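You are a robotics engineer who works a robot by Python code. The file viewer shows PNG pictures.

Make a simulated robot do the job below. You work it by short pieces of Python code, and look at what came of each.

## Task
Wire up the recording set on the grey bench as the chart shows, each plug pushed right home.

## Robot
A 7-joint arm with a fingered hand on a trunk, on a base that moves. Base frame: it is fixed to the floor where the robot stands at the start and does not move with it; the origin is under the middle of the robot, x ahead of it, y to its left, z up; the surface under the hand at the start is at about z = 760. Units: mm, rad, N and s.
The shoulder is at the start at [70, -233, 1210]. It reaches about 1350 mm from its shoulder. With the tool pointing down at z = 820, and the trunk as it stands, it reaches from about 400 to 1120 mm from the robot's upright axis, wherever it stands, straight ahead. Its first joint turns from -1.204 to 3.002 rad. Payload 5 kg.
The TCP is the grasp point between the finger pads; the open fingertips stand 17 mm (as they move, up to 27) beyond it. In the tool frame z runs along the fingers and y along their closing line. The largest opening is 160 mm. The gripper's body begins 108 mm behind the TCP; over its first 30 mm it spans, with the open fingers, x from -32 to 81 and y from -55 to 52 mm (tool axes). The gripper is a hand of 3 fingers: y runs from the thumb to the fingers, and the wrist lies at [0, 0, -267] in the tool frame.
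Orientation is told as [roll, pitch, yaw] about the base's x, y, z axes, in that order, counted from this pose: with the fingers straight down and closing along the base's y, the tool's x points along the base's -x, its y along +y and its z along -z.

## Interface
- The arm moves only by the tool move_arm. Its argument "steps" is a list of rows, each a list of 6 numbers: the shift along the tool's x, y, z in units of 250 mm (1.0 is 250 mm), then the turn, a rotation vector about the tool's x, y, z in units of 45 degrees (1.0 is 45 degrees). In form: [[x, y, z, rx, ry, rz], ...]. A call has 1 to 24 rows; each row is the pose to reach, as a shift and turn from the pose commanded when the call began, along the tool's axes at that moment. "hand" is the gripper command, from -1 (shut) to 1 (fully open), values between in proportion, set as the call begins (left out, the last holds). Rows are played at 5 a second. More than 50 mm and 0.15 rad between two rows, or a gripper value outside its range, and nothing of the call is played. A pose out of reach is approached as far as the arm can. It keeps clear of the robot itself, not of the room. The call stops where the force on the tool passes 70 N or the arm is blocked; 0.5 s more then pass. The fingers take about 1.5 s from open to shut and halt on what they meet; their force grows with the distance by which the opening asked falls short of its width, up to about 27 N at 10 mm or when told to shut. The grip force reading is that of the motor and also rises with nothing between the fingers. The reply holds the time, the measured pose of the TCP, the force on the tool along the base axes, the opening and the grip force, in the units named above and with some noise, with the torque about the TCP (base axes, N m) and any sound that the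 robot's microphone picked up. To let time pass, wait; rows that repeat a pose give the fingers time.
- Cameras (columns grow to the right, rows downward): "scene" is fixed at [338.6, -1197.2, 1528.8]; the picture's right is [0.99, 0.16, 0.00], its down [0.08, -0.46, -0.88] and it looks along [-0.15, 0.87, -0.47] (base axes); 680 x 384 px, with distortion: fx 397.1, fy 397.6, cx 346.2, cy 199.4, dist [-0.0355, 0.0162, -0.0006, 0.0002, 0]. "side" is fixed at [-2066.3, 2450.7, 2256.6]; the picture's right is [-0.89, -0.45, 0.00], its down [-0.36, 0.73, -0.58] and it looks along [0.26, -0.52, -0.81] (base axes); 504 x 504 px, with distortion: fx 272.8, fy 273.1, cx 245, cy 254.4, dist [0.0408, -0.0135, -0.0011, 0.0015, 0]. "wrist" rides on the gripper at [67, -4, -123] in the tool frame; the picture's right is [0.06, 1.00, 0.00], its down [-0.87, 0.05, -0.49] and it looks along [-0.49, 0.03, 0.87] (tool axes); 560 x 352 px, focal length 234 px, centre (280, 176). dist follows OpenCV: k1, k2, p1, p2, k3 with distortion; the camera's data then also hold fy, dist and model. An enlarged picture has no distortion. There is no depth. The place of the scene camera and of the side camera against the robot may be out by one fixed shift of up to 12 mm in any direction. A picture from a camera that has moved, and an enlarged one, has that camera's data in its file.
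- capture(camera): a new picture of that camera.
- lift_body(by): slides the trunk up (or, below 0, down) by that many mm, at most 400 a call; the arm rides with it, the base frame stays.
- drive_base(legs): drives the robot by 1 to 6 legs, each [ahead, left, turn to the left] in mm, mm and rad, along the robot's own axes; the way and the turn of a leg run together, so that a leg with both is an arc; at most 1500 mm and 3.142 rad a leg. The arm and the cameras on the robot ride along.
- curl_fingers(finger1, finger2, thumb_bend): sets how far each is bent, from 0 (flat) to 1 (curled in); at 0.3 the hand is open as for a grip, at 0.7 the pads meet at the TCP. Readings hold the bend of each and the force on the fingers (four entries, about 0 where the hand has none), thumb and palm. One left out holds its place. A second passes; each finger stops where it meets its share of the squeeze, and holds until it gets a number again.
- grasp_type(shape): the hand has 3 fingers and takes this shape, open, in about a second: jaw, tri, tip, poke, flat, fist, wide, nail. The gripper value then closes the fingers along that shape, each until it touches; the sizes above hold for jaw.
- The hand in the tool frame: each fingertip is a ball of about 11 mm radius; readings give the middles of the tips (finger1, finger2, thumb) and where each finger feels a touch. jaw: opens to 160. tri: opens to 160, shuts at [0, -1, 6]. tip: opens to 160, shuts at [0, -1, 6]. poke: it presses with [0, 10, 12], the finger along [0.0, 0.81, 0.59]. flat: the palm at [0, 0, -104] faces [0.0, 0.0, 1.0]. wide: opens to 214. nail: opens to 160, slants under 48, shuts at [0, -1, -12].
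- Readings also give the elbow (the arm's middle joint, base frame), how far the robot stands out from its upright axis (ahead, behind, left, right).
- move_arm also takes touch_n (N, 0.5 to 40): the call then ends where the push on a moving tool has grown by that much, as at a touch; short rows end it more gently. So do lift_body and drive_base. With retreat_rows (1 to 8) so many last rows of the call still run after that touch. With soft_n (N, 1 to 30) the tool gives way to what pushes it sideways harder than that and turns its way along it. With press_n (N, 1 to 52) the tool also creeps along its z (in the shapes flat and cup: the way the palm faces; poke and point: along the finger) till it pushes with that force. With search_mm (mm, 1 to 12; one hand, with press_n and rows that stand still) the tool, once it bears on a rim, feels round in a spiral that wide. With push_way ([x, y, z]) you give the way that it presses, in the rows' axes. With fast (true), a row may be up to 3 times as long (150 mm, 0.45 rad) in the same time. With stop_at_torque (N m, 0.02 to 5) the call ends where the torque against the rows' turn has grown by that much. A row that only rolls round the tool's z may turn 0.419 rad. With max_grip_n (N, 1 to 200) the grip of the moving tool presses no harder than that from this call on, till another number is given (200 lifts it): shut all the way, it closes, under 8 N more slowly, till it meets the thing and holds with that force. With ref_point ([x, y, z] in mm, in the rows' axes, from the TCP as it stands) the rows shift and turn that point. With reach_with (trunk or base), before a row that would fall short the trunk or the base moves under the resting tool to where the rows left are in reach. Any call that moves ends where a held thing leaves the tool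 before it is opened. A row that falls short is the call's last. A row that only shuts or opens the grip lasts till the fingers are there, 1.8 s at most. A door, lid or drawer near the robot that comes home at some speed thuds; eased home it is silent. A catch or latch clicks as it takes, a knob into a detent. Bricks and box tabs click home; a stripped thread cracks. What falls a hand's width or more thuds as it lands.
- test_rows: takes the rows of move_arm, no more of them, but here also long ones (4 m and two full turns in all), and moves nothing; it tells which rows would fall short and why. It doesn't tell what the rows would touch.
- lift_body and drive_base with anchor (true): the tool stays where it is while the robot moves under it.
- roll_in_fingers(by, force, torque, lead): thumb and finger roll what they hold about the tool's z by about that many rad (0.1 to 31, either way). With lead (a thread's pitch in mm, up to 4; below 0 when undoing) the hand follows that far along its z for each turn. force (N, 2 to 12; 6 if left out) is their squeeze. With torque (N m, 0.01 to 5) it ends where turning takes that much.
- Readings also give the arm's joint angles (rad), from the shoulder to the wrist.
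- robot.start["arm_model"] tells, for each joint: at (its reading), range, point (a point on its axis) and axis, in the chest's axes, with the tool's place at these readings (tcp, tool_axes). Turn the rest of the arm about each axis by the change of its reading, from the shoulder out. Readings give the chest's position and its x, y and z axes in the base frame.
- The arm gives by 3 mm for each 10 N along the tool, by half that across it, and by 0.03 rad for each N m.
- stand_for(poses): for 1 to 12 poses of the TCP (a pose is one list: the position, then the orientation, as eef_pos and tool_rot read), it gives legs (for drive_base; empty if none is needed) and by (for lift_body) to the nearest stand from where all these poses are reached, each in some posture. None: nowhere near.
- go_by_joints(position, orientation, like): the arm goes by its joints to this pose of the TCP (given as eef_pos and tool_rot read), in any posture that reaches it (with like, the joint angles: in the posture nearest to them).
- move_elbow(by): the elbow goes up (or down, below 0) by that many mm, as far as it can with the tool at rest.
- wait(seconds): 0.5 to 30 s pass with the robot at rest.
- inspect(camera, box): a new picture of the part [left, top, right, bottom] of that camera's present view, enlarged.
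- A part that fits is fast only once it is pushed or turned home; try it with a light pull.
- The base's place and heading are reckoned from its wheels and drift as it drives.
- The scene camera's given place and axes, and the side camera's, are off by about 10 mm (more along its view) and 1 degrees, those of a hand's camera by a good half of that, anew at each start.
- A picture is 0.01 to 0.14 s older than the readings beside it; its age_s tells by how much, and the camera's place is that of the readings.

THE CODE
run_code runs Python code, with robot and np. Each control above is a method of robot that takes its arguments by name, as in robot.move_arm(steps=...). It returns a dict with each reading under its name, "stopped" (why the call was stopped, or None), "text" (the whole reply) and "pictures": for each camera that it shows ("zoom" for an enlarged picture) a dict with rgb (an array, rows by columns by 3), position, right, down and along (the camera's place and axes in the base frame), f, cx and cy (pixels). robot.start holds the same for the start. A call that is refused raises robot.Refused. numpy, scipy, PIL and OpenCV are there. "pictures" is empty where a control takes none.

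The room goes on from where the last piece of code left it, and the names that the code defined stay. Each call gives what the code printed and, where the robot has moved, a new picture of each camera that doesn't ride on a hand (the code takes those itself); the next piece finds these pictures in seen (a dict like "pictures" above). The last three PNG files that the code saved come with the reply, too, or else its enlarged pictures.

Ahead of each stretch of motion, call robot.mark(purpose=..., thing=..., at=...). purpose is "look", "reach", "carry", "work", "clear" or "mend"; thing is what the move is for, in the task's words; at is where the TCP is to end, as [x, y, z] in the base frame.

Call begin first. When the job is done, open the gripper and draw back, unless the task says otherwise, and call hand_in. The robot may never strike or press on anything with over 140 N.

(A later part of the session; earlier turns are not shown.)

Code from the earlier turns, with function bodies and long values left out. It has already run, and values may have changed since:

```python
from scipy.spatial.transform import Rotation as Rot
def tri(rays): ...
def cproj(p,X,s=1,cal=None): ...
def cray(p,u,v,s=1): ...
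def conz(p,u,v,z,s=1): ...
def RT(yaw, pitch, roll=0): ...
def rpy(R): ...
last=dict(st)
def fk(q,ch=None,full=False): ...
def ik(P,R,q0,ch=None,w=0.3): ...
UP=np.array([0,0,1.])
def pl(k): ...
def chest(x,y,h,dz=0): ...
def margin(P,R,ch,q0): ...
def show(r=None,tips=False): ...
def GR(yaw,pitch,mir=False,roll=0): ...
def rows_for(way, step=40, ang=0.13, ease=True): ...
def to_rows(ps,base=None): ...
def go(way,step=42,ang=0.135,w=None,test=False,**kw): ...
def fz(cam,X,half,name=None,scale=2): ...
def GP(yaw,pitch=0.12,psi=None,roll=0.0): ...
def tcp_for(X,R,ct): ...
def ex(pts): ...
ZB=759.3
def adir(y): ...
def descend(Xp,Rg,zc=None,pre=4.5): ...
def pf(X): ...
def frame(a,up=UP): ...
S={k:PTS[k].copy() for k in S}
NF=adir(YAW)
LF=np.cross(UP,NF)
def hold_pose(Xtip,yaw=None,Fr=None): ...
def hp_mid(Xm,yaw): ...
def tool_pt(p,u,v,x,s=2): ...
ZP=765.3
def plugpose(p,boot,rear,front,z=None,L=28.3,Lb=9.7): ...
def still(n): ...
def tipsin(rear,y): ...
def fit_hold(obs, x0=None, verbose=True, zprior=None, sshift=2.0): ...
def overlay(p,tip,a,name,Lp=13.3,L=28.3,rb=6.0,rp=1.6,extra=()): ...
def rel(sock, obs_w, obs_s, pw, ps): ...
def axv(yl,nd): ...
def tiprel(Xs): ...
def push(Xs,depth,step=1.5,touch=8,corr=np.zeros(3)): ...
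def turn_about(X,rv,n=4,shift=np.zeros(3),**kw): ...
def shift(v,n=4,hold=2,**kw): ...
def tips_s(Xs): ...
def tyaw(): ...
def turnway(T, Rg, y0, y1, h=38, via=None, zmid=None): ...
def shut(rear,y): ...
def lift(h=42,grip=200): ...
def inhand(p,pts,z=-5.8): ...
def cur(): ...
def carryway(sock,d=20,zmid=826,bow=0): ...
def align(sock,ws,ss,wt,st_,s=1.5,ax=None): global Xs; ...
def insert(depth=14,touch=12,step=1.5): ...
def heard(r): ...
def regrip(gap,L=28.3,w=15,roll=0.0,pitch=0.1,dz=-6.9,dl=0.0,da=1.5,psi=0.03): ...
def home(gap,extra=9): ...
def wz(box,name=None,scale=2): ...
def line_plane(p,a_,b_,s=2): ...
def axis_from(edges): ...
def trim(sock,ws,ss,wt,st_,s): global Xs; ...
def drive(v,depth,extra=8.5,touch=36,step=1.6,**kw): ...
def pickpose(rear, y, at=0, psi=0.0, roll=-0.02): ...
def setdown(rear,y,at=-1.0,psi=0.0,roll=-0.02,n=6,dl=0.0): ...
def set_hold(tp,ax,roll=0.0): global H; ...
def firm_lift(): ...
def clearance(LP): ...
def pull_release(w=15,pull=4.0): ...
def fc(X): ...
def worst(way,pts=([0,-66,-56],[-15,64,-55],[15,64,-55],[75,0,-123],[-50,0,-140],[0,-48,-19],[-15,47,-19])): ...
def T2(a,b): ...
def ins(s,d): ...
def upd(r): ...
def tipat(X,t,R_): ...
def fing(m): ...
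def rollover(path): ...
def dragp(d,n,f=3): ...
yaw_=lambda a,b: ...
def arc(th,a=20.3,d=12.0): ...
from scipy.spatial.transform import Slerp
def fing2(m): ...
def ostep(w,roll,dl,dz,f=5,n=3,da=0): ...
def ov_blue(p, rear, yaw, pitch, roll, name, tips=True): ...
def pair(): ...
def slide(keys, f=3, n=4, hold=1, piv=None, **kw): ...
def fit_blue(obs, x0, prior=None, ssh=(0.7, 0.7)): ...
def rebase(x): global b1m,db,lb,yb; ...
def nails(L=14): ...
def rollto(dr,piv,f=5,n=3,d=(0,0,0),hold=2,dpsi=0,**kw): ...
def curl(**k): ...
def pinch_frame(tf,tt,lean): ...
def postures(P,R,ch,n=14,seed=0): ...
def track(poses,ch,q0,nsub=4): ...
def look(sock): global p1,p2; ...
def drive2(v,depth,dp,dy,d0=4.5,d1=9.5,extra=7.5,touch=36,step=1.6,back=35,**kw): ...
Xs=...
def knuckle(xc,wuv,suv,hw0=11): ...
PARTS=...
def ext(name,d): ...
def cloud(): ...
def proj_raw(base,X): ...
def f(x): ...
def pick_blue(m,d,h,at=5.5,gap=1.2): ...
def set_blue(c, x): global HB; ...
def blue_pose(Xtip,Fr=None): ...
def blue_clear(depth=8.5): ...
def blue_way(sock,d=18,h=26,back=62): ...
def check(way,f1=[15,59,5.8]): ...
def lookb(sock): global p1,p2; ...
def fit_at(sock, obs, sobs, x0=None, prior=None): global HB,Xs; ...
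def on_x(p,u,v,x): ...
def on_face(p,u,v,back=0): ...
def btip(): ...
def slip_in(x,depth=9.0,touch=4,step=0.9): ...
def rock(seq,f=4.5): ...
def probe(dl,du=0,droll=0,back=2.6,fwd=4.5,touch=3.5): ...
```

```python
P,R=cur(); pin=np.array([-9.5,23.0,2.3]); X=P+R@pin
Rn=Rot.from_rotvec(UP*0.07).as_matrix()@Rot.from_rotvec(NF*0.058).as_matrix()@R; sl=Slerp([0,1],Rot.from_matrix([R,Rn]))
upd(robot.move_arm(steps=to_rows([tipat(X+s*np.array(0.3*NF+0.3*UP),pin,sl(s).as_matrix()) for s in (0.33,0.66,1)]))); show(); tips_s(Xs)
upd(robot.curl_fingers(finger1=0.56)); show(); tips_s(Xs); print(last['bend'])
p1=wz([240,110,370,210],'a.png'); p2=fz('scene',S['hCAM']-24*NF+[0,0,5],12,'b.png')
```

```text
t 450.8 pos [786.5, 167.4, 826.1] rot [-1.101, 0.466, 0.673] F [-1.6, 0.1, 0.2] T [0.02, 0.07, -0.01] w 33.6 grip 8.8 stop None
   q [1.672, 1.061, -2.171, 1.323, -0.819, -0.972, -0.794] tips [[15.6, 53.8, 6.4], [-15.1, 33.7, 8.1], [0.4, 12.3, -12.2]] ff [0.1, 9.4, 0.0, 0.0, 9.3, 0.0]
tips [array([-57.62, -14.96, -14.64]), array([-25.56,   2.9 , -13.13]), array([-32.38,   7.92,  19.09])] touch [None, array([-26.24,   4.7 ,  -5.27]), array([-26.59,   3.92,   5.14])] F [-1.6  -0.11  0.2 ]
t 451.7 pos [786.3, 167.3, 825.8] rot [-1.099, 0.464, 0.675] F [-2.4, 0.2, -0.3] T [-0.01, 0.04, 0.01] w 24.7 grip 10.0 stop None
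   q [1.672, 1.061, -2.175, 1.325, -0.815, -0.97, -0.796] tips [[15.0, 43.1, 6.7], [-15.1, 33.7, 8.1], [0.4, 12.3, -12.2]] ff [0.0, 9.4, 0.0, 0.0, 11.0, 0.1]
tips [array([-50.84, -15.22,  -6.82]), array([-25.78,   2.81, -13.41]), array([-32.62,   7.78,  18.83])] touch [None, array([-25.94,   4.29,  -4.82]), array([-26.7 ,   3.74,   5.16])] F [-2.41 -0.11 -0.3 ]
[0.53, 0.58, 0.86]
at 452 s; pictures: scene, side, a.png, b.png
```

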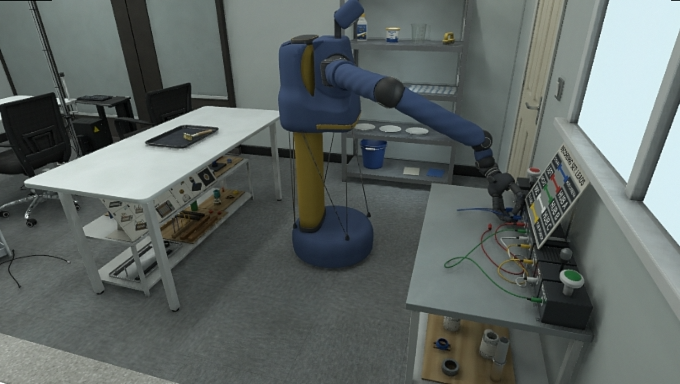

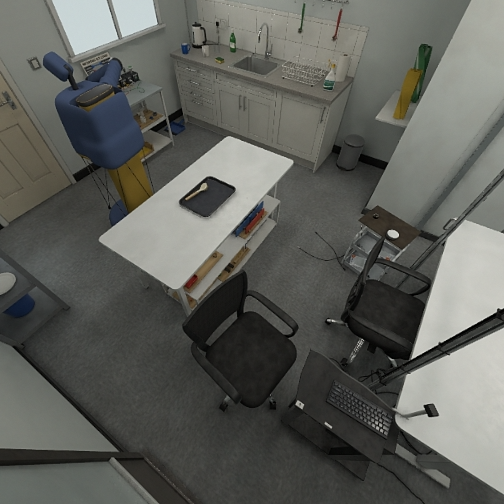

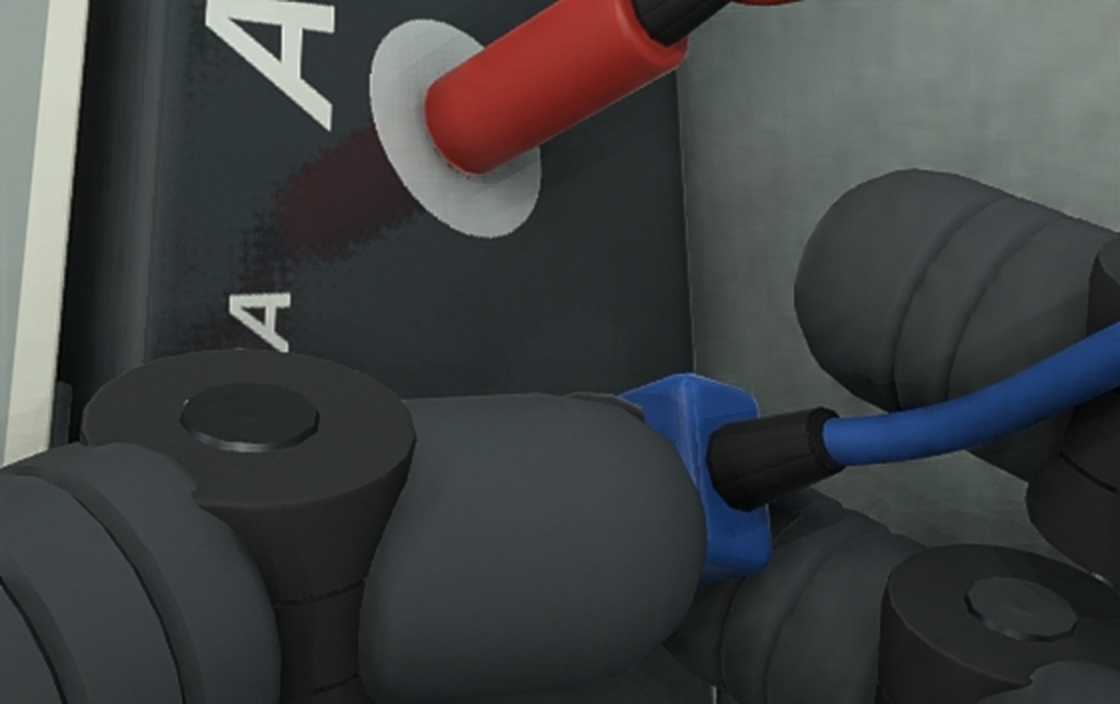

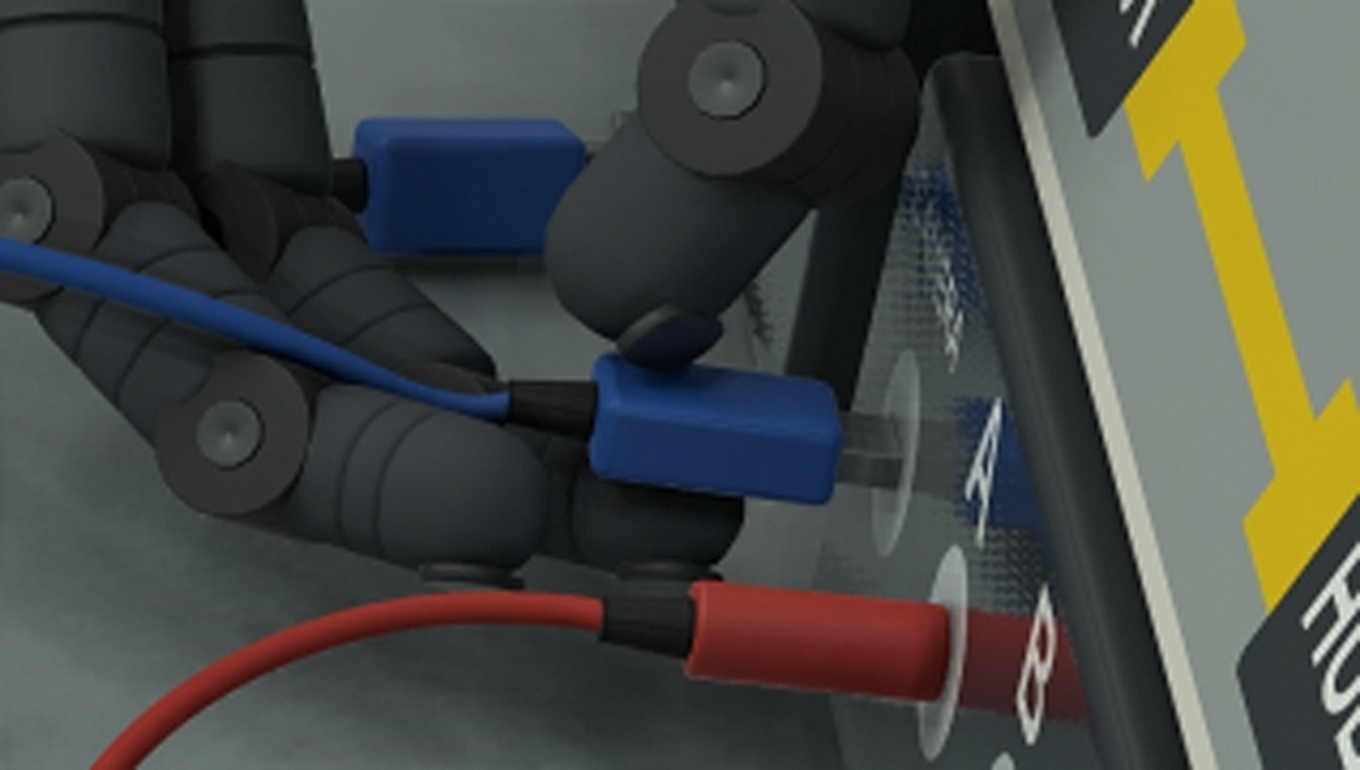

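```python
upd(robot.curl_fingers(finger2=0.66,thumb_bend=0.89)); show(); tips_s(Xs); print(last['bend'])
p1=wz([240,110,370,210],'a.png'); p2=fz('scene',S['hCAM']-24*NF+[0,0,5],12,'b.png')
```

```text
t 453.0 pos [785.6, 167.8, 824.6] rot [-1.099, 0.467, 0.678] F [-4.0, 0.5, -1.2] T [0.0, 0.1, 0.01] w 26.3 grip 1.5 stop None
   q [1.672, 1.063, -2.175, 1.326, -0.815, -0.97, -0.798] tips [[15.2, 39.2, 7.7], [-14.8, 18.6, 7.0], [0.0, 21.2, -27.3]] ff [0.0, 3.3, 0.0, 0.0, 0.1, 0.2]
tips [array([-48.86, -15.69,  -4.95]), array([-18.2 ,   3.67,  -1.76]), array([-46.14,  20.4 ,  16.74])] touch [None, array([-11.05,   3.62,   3.98]), None] F [-4.03 -0.02 -1.2 ]
[0.55, 0.66, 0.9]
at 454 s; pictures: scene, side, a.png, b.png
```

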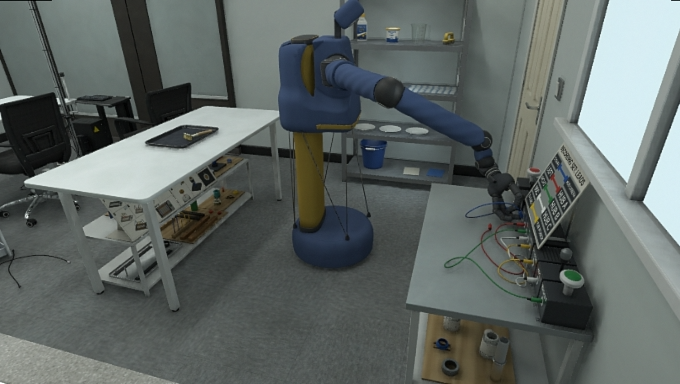

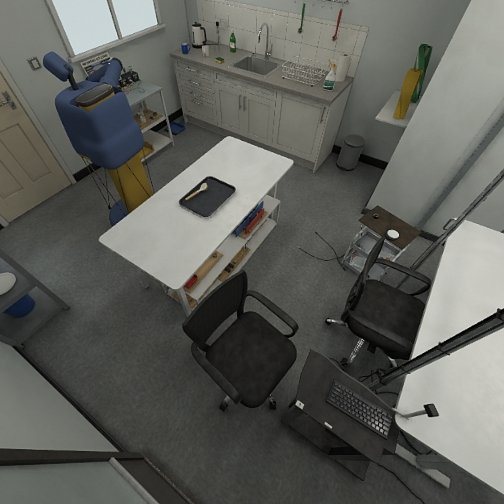

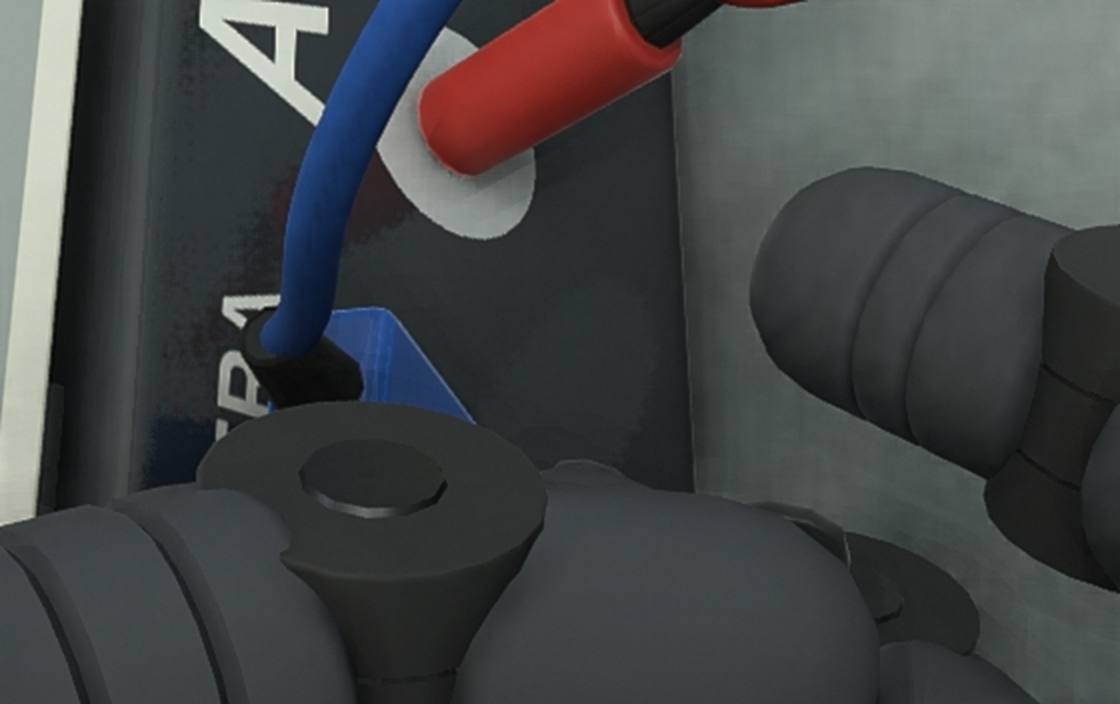

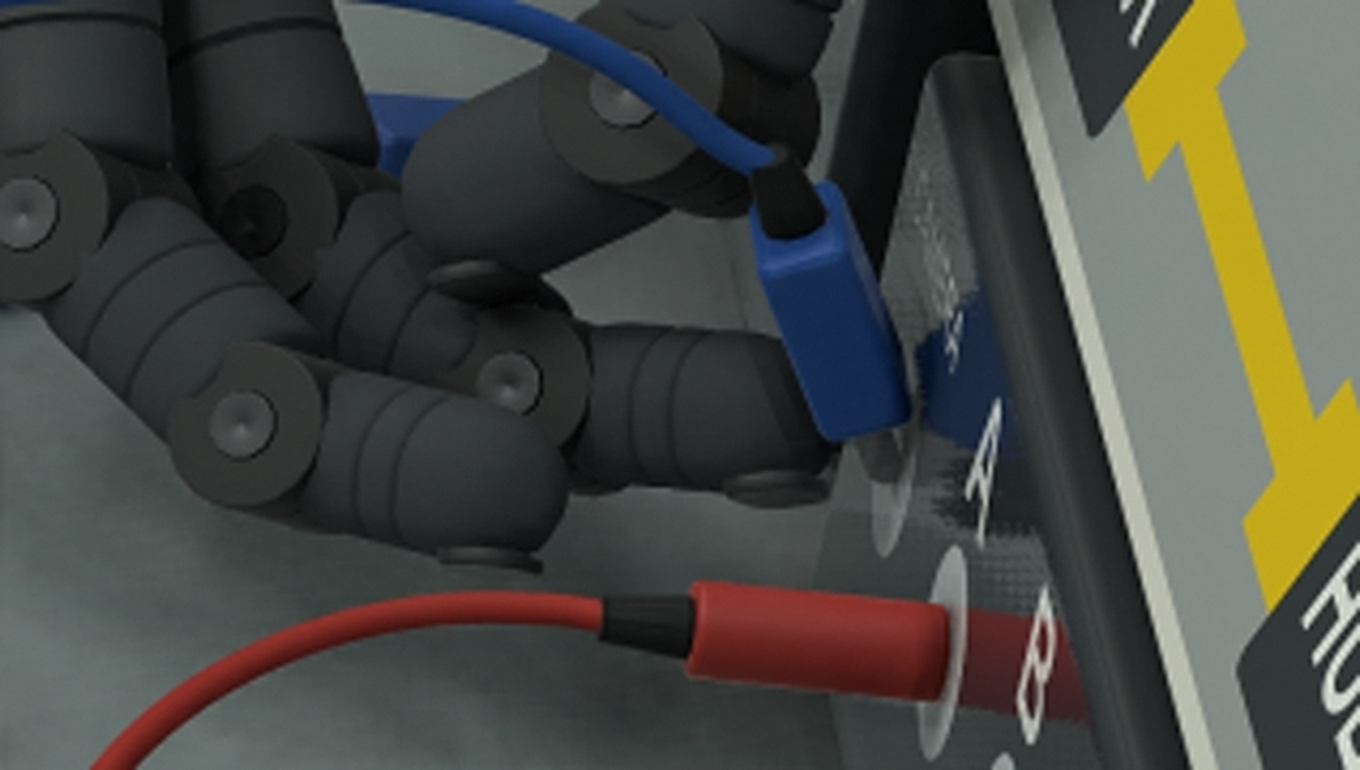

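```python
import inspect as _ins
r=robot.wait(seconds=0.5) if False else None
p1=wz([180,60,400,260],'w1.png')
p2=fz('scene',np.array([790,180,800.]),70,'s1.png')
p3=fz('side',np.array([790,180,800.]),90,'s2.png')
```

```text
at 454 s; pictures: w1.png, s1.png, s2.png
```

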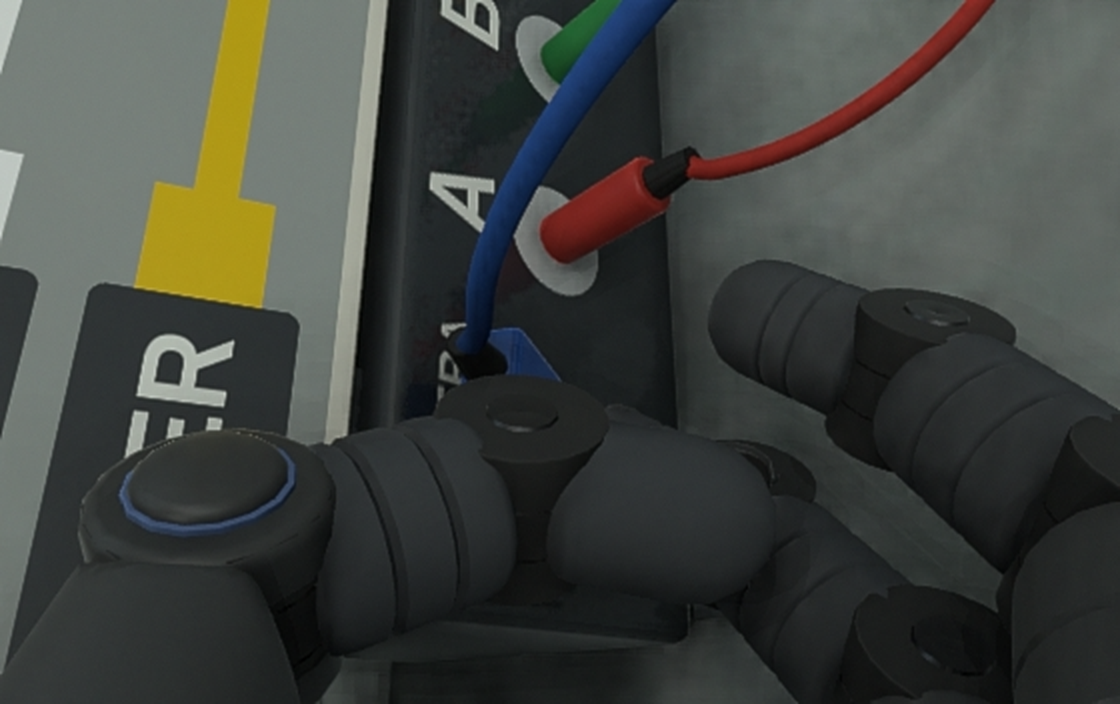

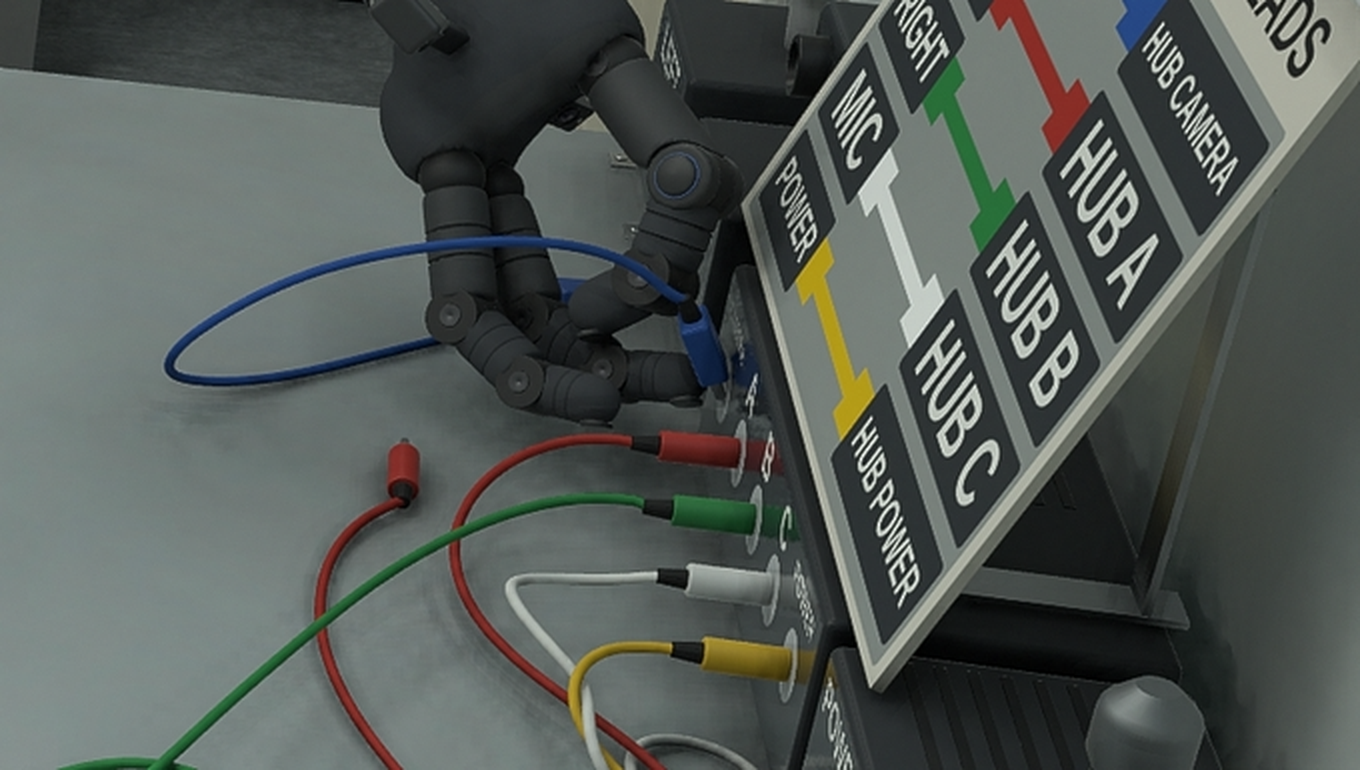

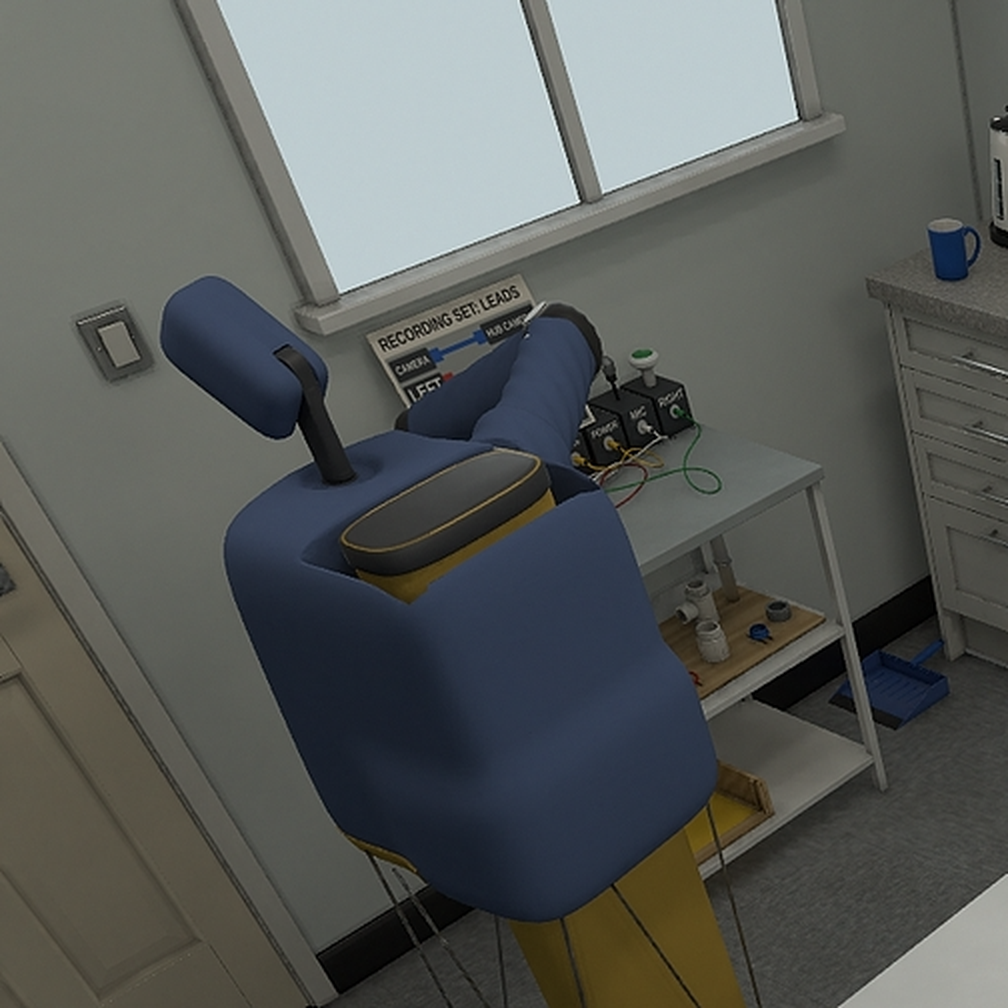

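```python
p2=fz('scene',np.array([795,180,810.]),45,'s1.png')
print(cur())
```

```text
(array([787.83, 182.76, 825.11]), array([[-0.7 , -0.6 ,  0.4 ],
       [-0.56,  0.1 , -0.82],
       [ 0.45, -0.8 , -0.41]]))
at 454 s; pictures: s1.png
```

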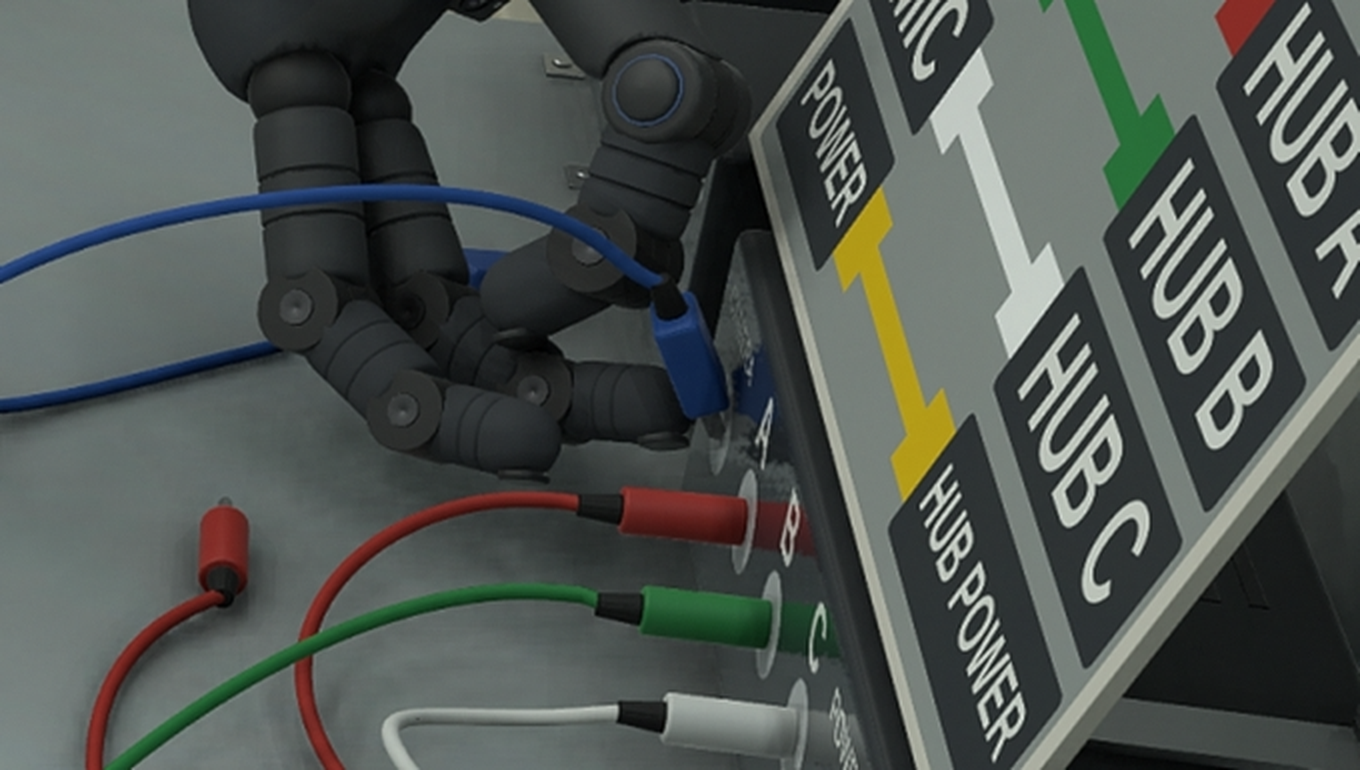

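```python
import os,glob
print(sorted(glob.glob('*.png'),key=os.path.getmtime))
P,R=cur()
robot.mark(purpose='mend',thing='blue plug that slipped at hub CAMERA',at=list(P-28*NF+6*LF))
go([(P-6*NF+[0,0,-1],R),(P-28*NF+6*LF+[0,0,1],R)],step=3.0)
tips_s(Xs)
p1=wz([120,0,440,260],'w1.png')
p2=fz('scene',np.array([770,180,800.]),70,'s1.png')
```

```text
['w0.png', 'z1.png', 'z2.png', 'c.png', 'a.png', 'b.png', 'w1.png', 's2.png', 's1.png']
t 456.2 pos [759.7, 178.6, 824.9] rot [-1.099, 0.464, 0.676] F [-0.3, -0.5, 0.0] T [-0.02, -0.03, 0.0] w 31.2 grip 0.0 stop None
   q [1.681, 1.107, -2.162, 1.407, -0.848, -1.018, -0.771] tips [[15.2, 39.2, 7.7], [-14.7, 12.8, 6.1], [-0.4, 22.0, -33.7]] ff [0.0, 0.0, 0.0, 0.0, 0.0, 0.1]
tips [array([-75.72,  -9.52,  -3.8 ]), array([-42.06,  10.26,   4.52]), array([-76.45,  31.71,  19.72])] touch [] F [-0.23 -0.53  0.  ]
at 456 s; pictures: scene, side, w1.png, s1.png
```

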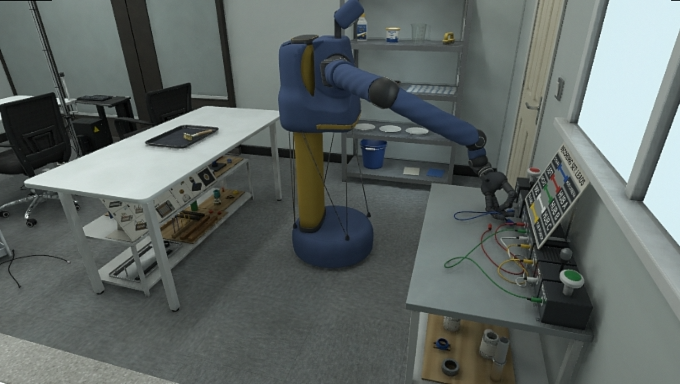

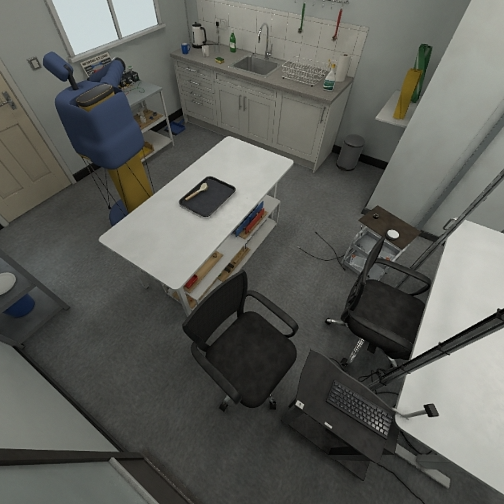

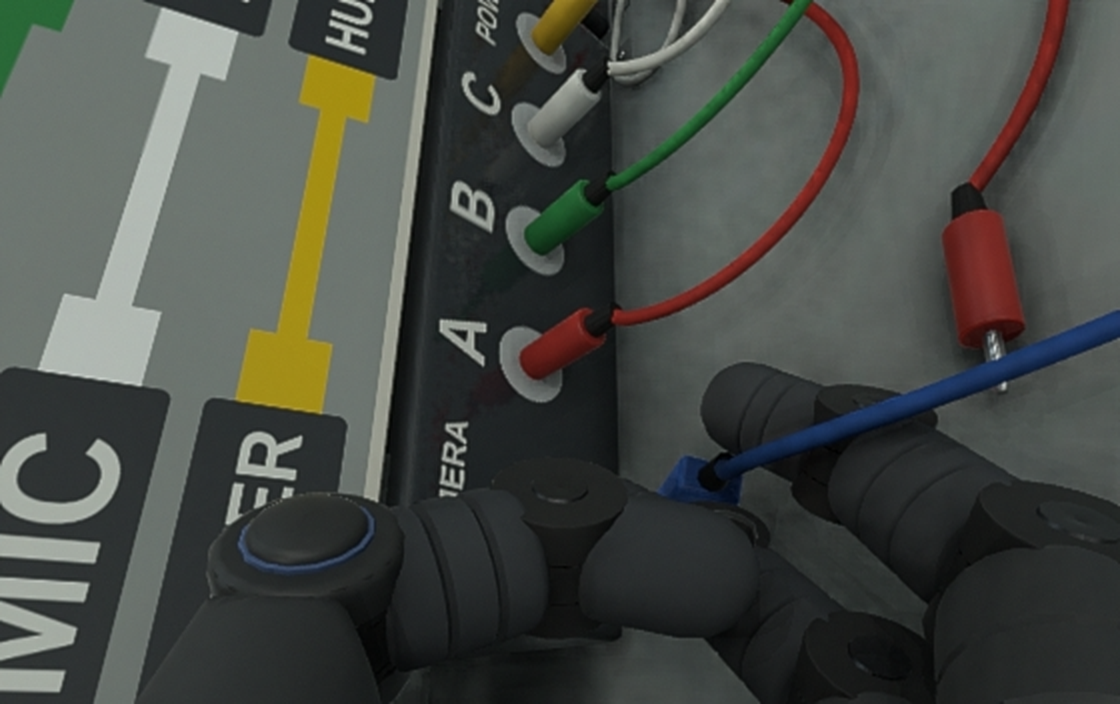

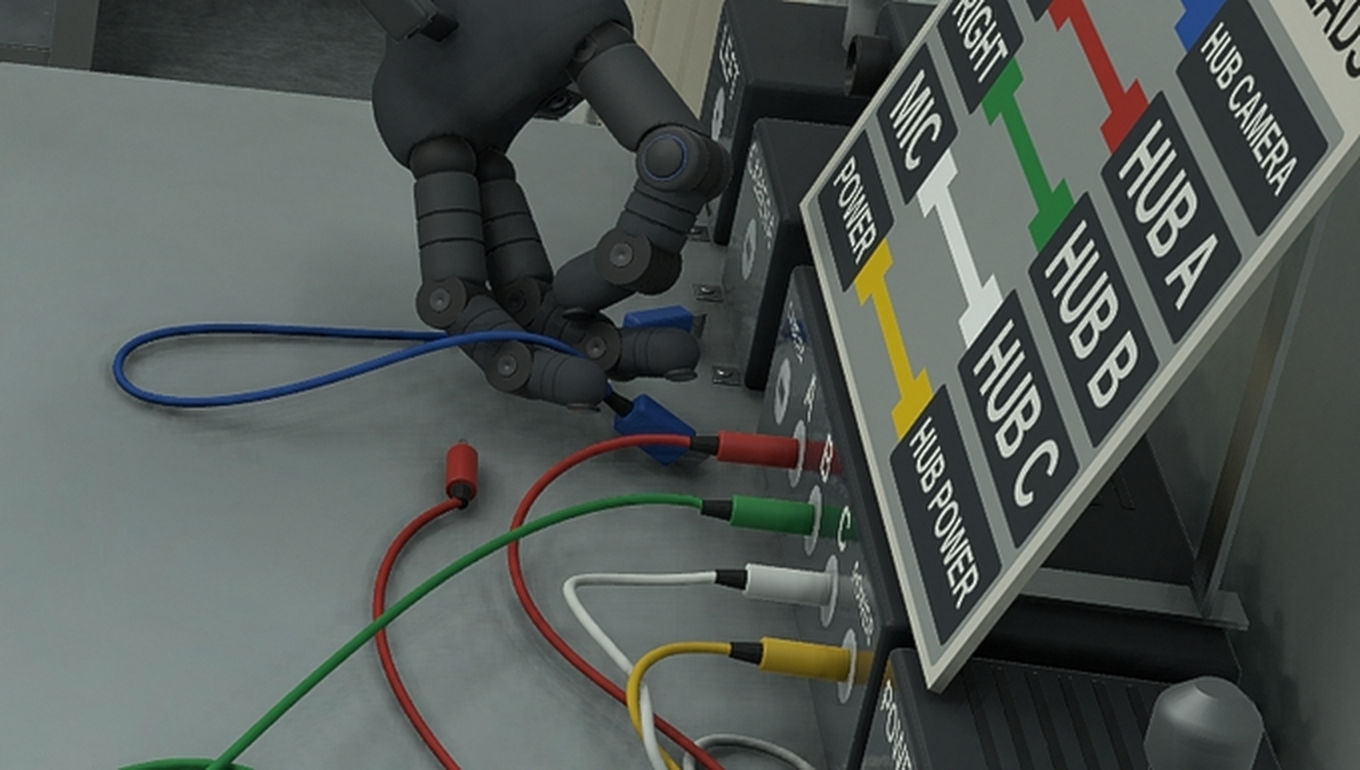

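```python
p2=fz('scene',np.array([760,180,785.]),30,'s1.png')
r=robot.inspect(camera='scene',box=[470,195,540,240]); 
from PIL import Image
Image.fromarray(r['pictures']['zoom']['rgb']).resize((1360,768*1)).save('s1.png')
print(r['pictures']['zoom']['rgb'].shape)
p1=wz([280,170,400,246],'w1.png')
print(PARTS if len(str(PARTS))<3000 else 'long')
```

```text
(385, 680, 3)
{'f2 last': ([-15, 50.3, -12.5], 10, 10.5), 'f2 mid': ([-15, 64, -50], 11, 11), 'f2 base': ([-15, 45, -100], 12, 12), 'th last': ([0, -12.9, -18.3], 11.3, 12), 'th mid': ([0, np.float64(-41.666774047523425), np.float64(-48.197387148752654)], 13, 15), 'f1 last(.5)': ([15, 64, -16], 10, 10.5), 'f1 mid(.5)': ([15, 69, -54], 11, 11), 'body th': ([0, -25, -125], 30, 32), 'body f': ([0, 22, -125], 30, 32), 'block': ([-35, 0, -150], 22, 15), 'wrist': ([0, 0, -200], 0, 0), 'cam': ([67, -4, -130], 22, 14)}
at 456 s; pictures: s1.png, w1.png
```

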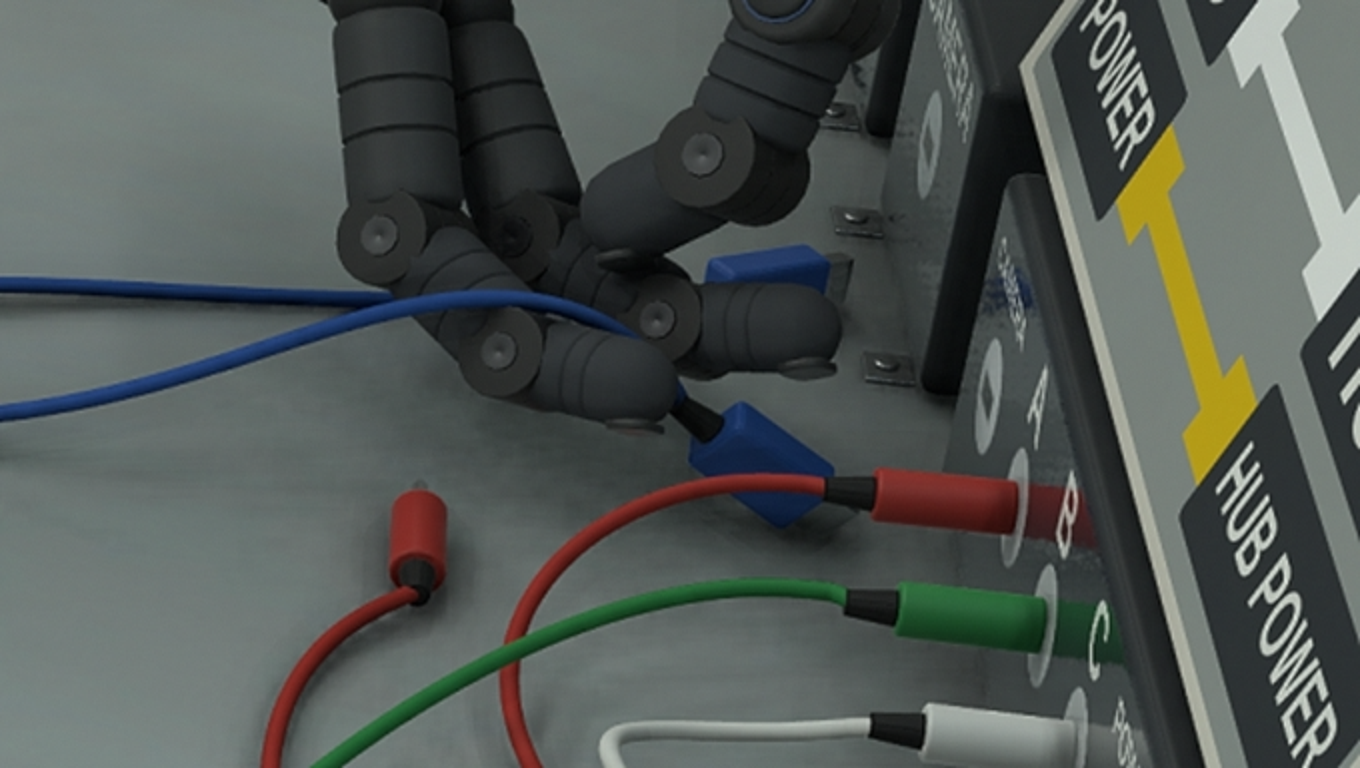

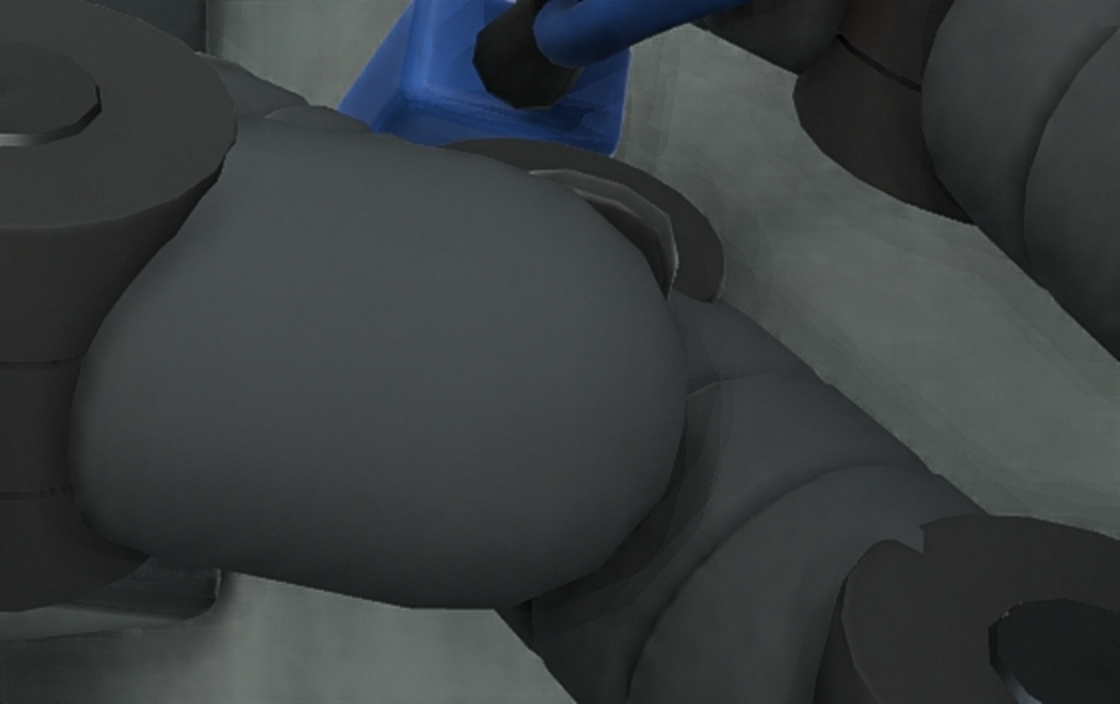

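```python
pz=r['pictures']['zoom']; pz['cam']='scene'
p1=wz([260,110,420,212],'w1.png')
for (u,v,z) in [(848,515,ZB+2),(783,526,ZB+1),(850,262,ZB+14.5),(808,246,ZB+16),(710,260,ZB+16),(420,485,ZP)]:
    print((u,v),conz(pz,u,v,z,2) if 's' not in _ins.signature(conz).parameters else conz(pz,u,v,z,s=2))
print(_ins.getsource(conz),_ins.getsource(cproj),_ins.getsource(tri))
P,R=cur()
for k,(t,a,b) in PARTS.items(): print(k,P+R@np.array(t,float))
print([P+R@np.array(t) for t in last['fingertips']])
```

```text
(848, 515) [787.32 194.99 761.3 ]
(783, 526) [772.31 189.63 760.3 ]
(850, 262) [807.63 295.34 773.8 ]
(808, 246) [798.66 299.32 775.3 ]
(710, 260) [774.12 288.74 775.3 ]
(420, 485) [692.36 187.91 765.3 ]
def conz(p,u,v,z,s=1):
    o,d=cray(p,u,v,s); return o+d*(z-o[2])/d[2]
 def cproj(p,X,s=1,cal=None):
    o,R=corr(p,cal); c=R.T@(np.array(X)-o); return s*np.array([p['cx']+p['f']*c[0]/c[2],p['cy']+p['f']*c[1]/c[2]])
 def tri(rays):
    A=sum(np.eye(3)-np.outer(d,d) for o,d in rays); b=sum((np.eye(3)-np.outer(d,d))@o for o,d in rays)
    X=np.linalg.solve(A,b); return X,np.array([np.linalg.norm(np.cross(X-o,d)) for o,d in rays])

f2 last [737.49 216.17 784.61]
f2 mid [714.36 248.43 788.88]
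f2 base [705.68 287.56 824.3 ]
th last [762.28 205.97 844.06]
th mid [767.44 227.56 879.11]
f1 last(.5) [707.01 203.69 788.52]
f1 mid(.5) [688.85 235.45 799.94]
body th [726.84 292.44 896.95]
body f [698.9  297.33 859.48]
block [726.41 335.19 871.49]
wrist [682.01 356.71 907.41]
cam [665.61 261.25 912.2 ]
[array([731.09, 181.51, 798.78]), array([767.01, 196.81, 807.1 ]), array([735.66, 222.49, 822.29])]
at 456 s; pictures: w1.png
```

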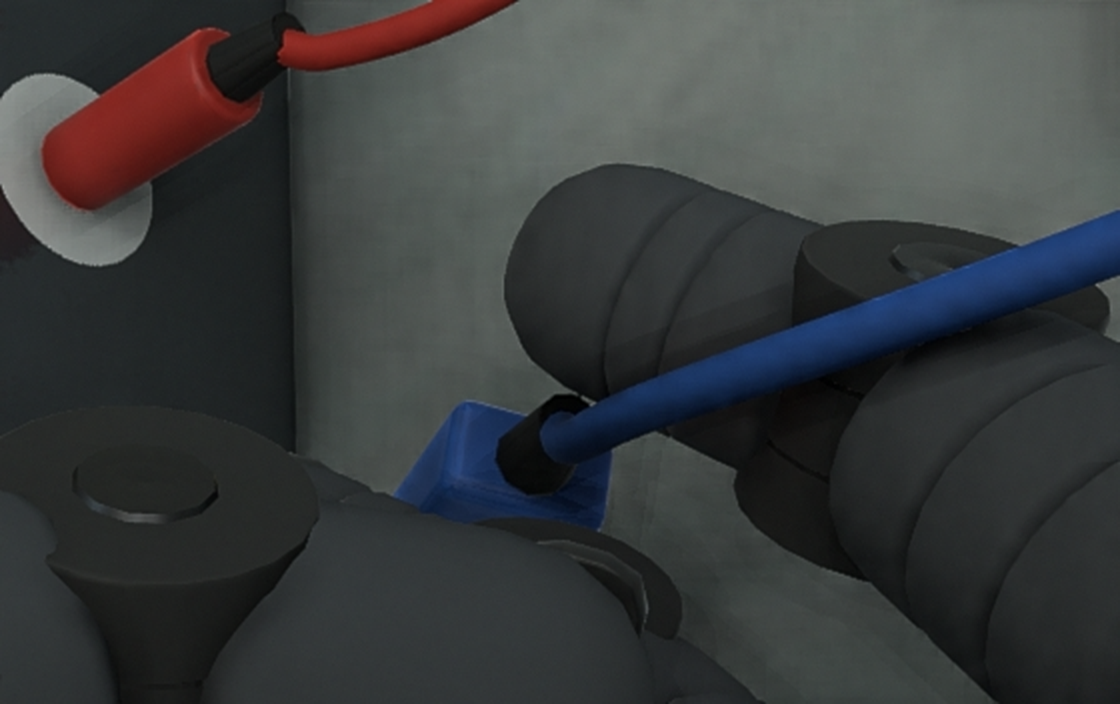

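```python
P,R=cur()
robot.mark(purpose='mend',thing='blue plug: lay it on the bench',at=list(P+58*LF-12*NF+[0,0,12]))
go([(P+30*LF-4*NF+[0,0,3],R),(P+58*LF-12*NF+[0,0,12],R)],step=8.0)
p1=wz([160,20,480,220],'w1.png')
p2=fz('scene',np.array([740,220,785.]),50,'s1.png')
```

```text
t 458.3 pos [754.6, 236.7, 837.5] rot [-1.099, 0.464, 0.676] F [0.5, 0.7, -0.2] T [0.03, 0.01, 0.0] w 31.2 grip 0.0 stop None
   q [1.655, 1.084, -2.077, 1.491, -1.061, -1.086, -0.599] tips [[15.2, 39.2, 7.7], [-15.9, 11.9, 5.7], [0.0, 21.6, -32.7]] ff [0.0, 0.1, 0.0, 0.0, 0.1, 0.0]
at 459 s; pictures: scene, side, w1.png, s1.png
```

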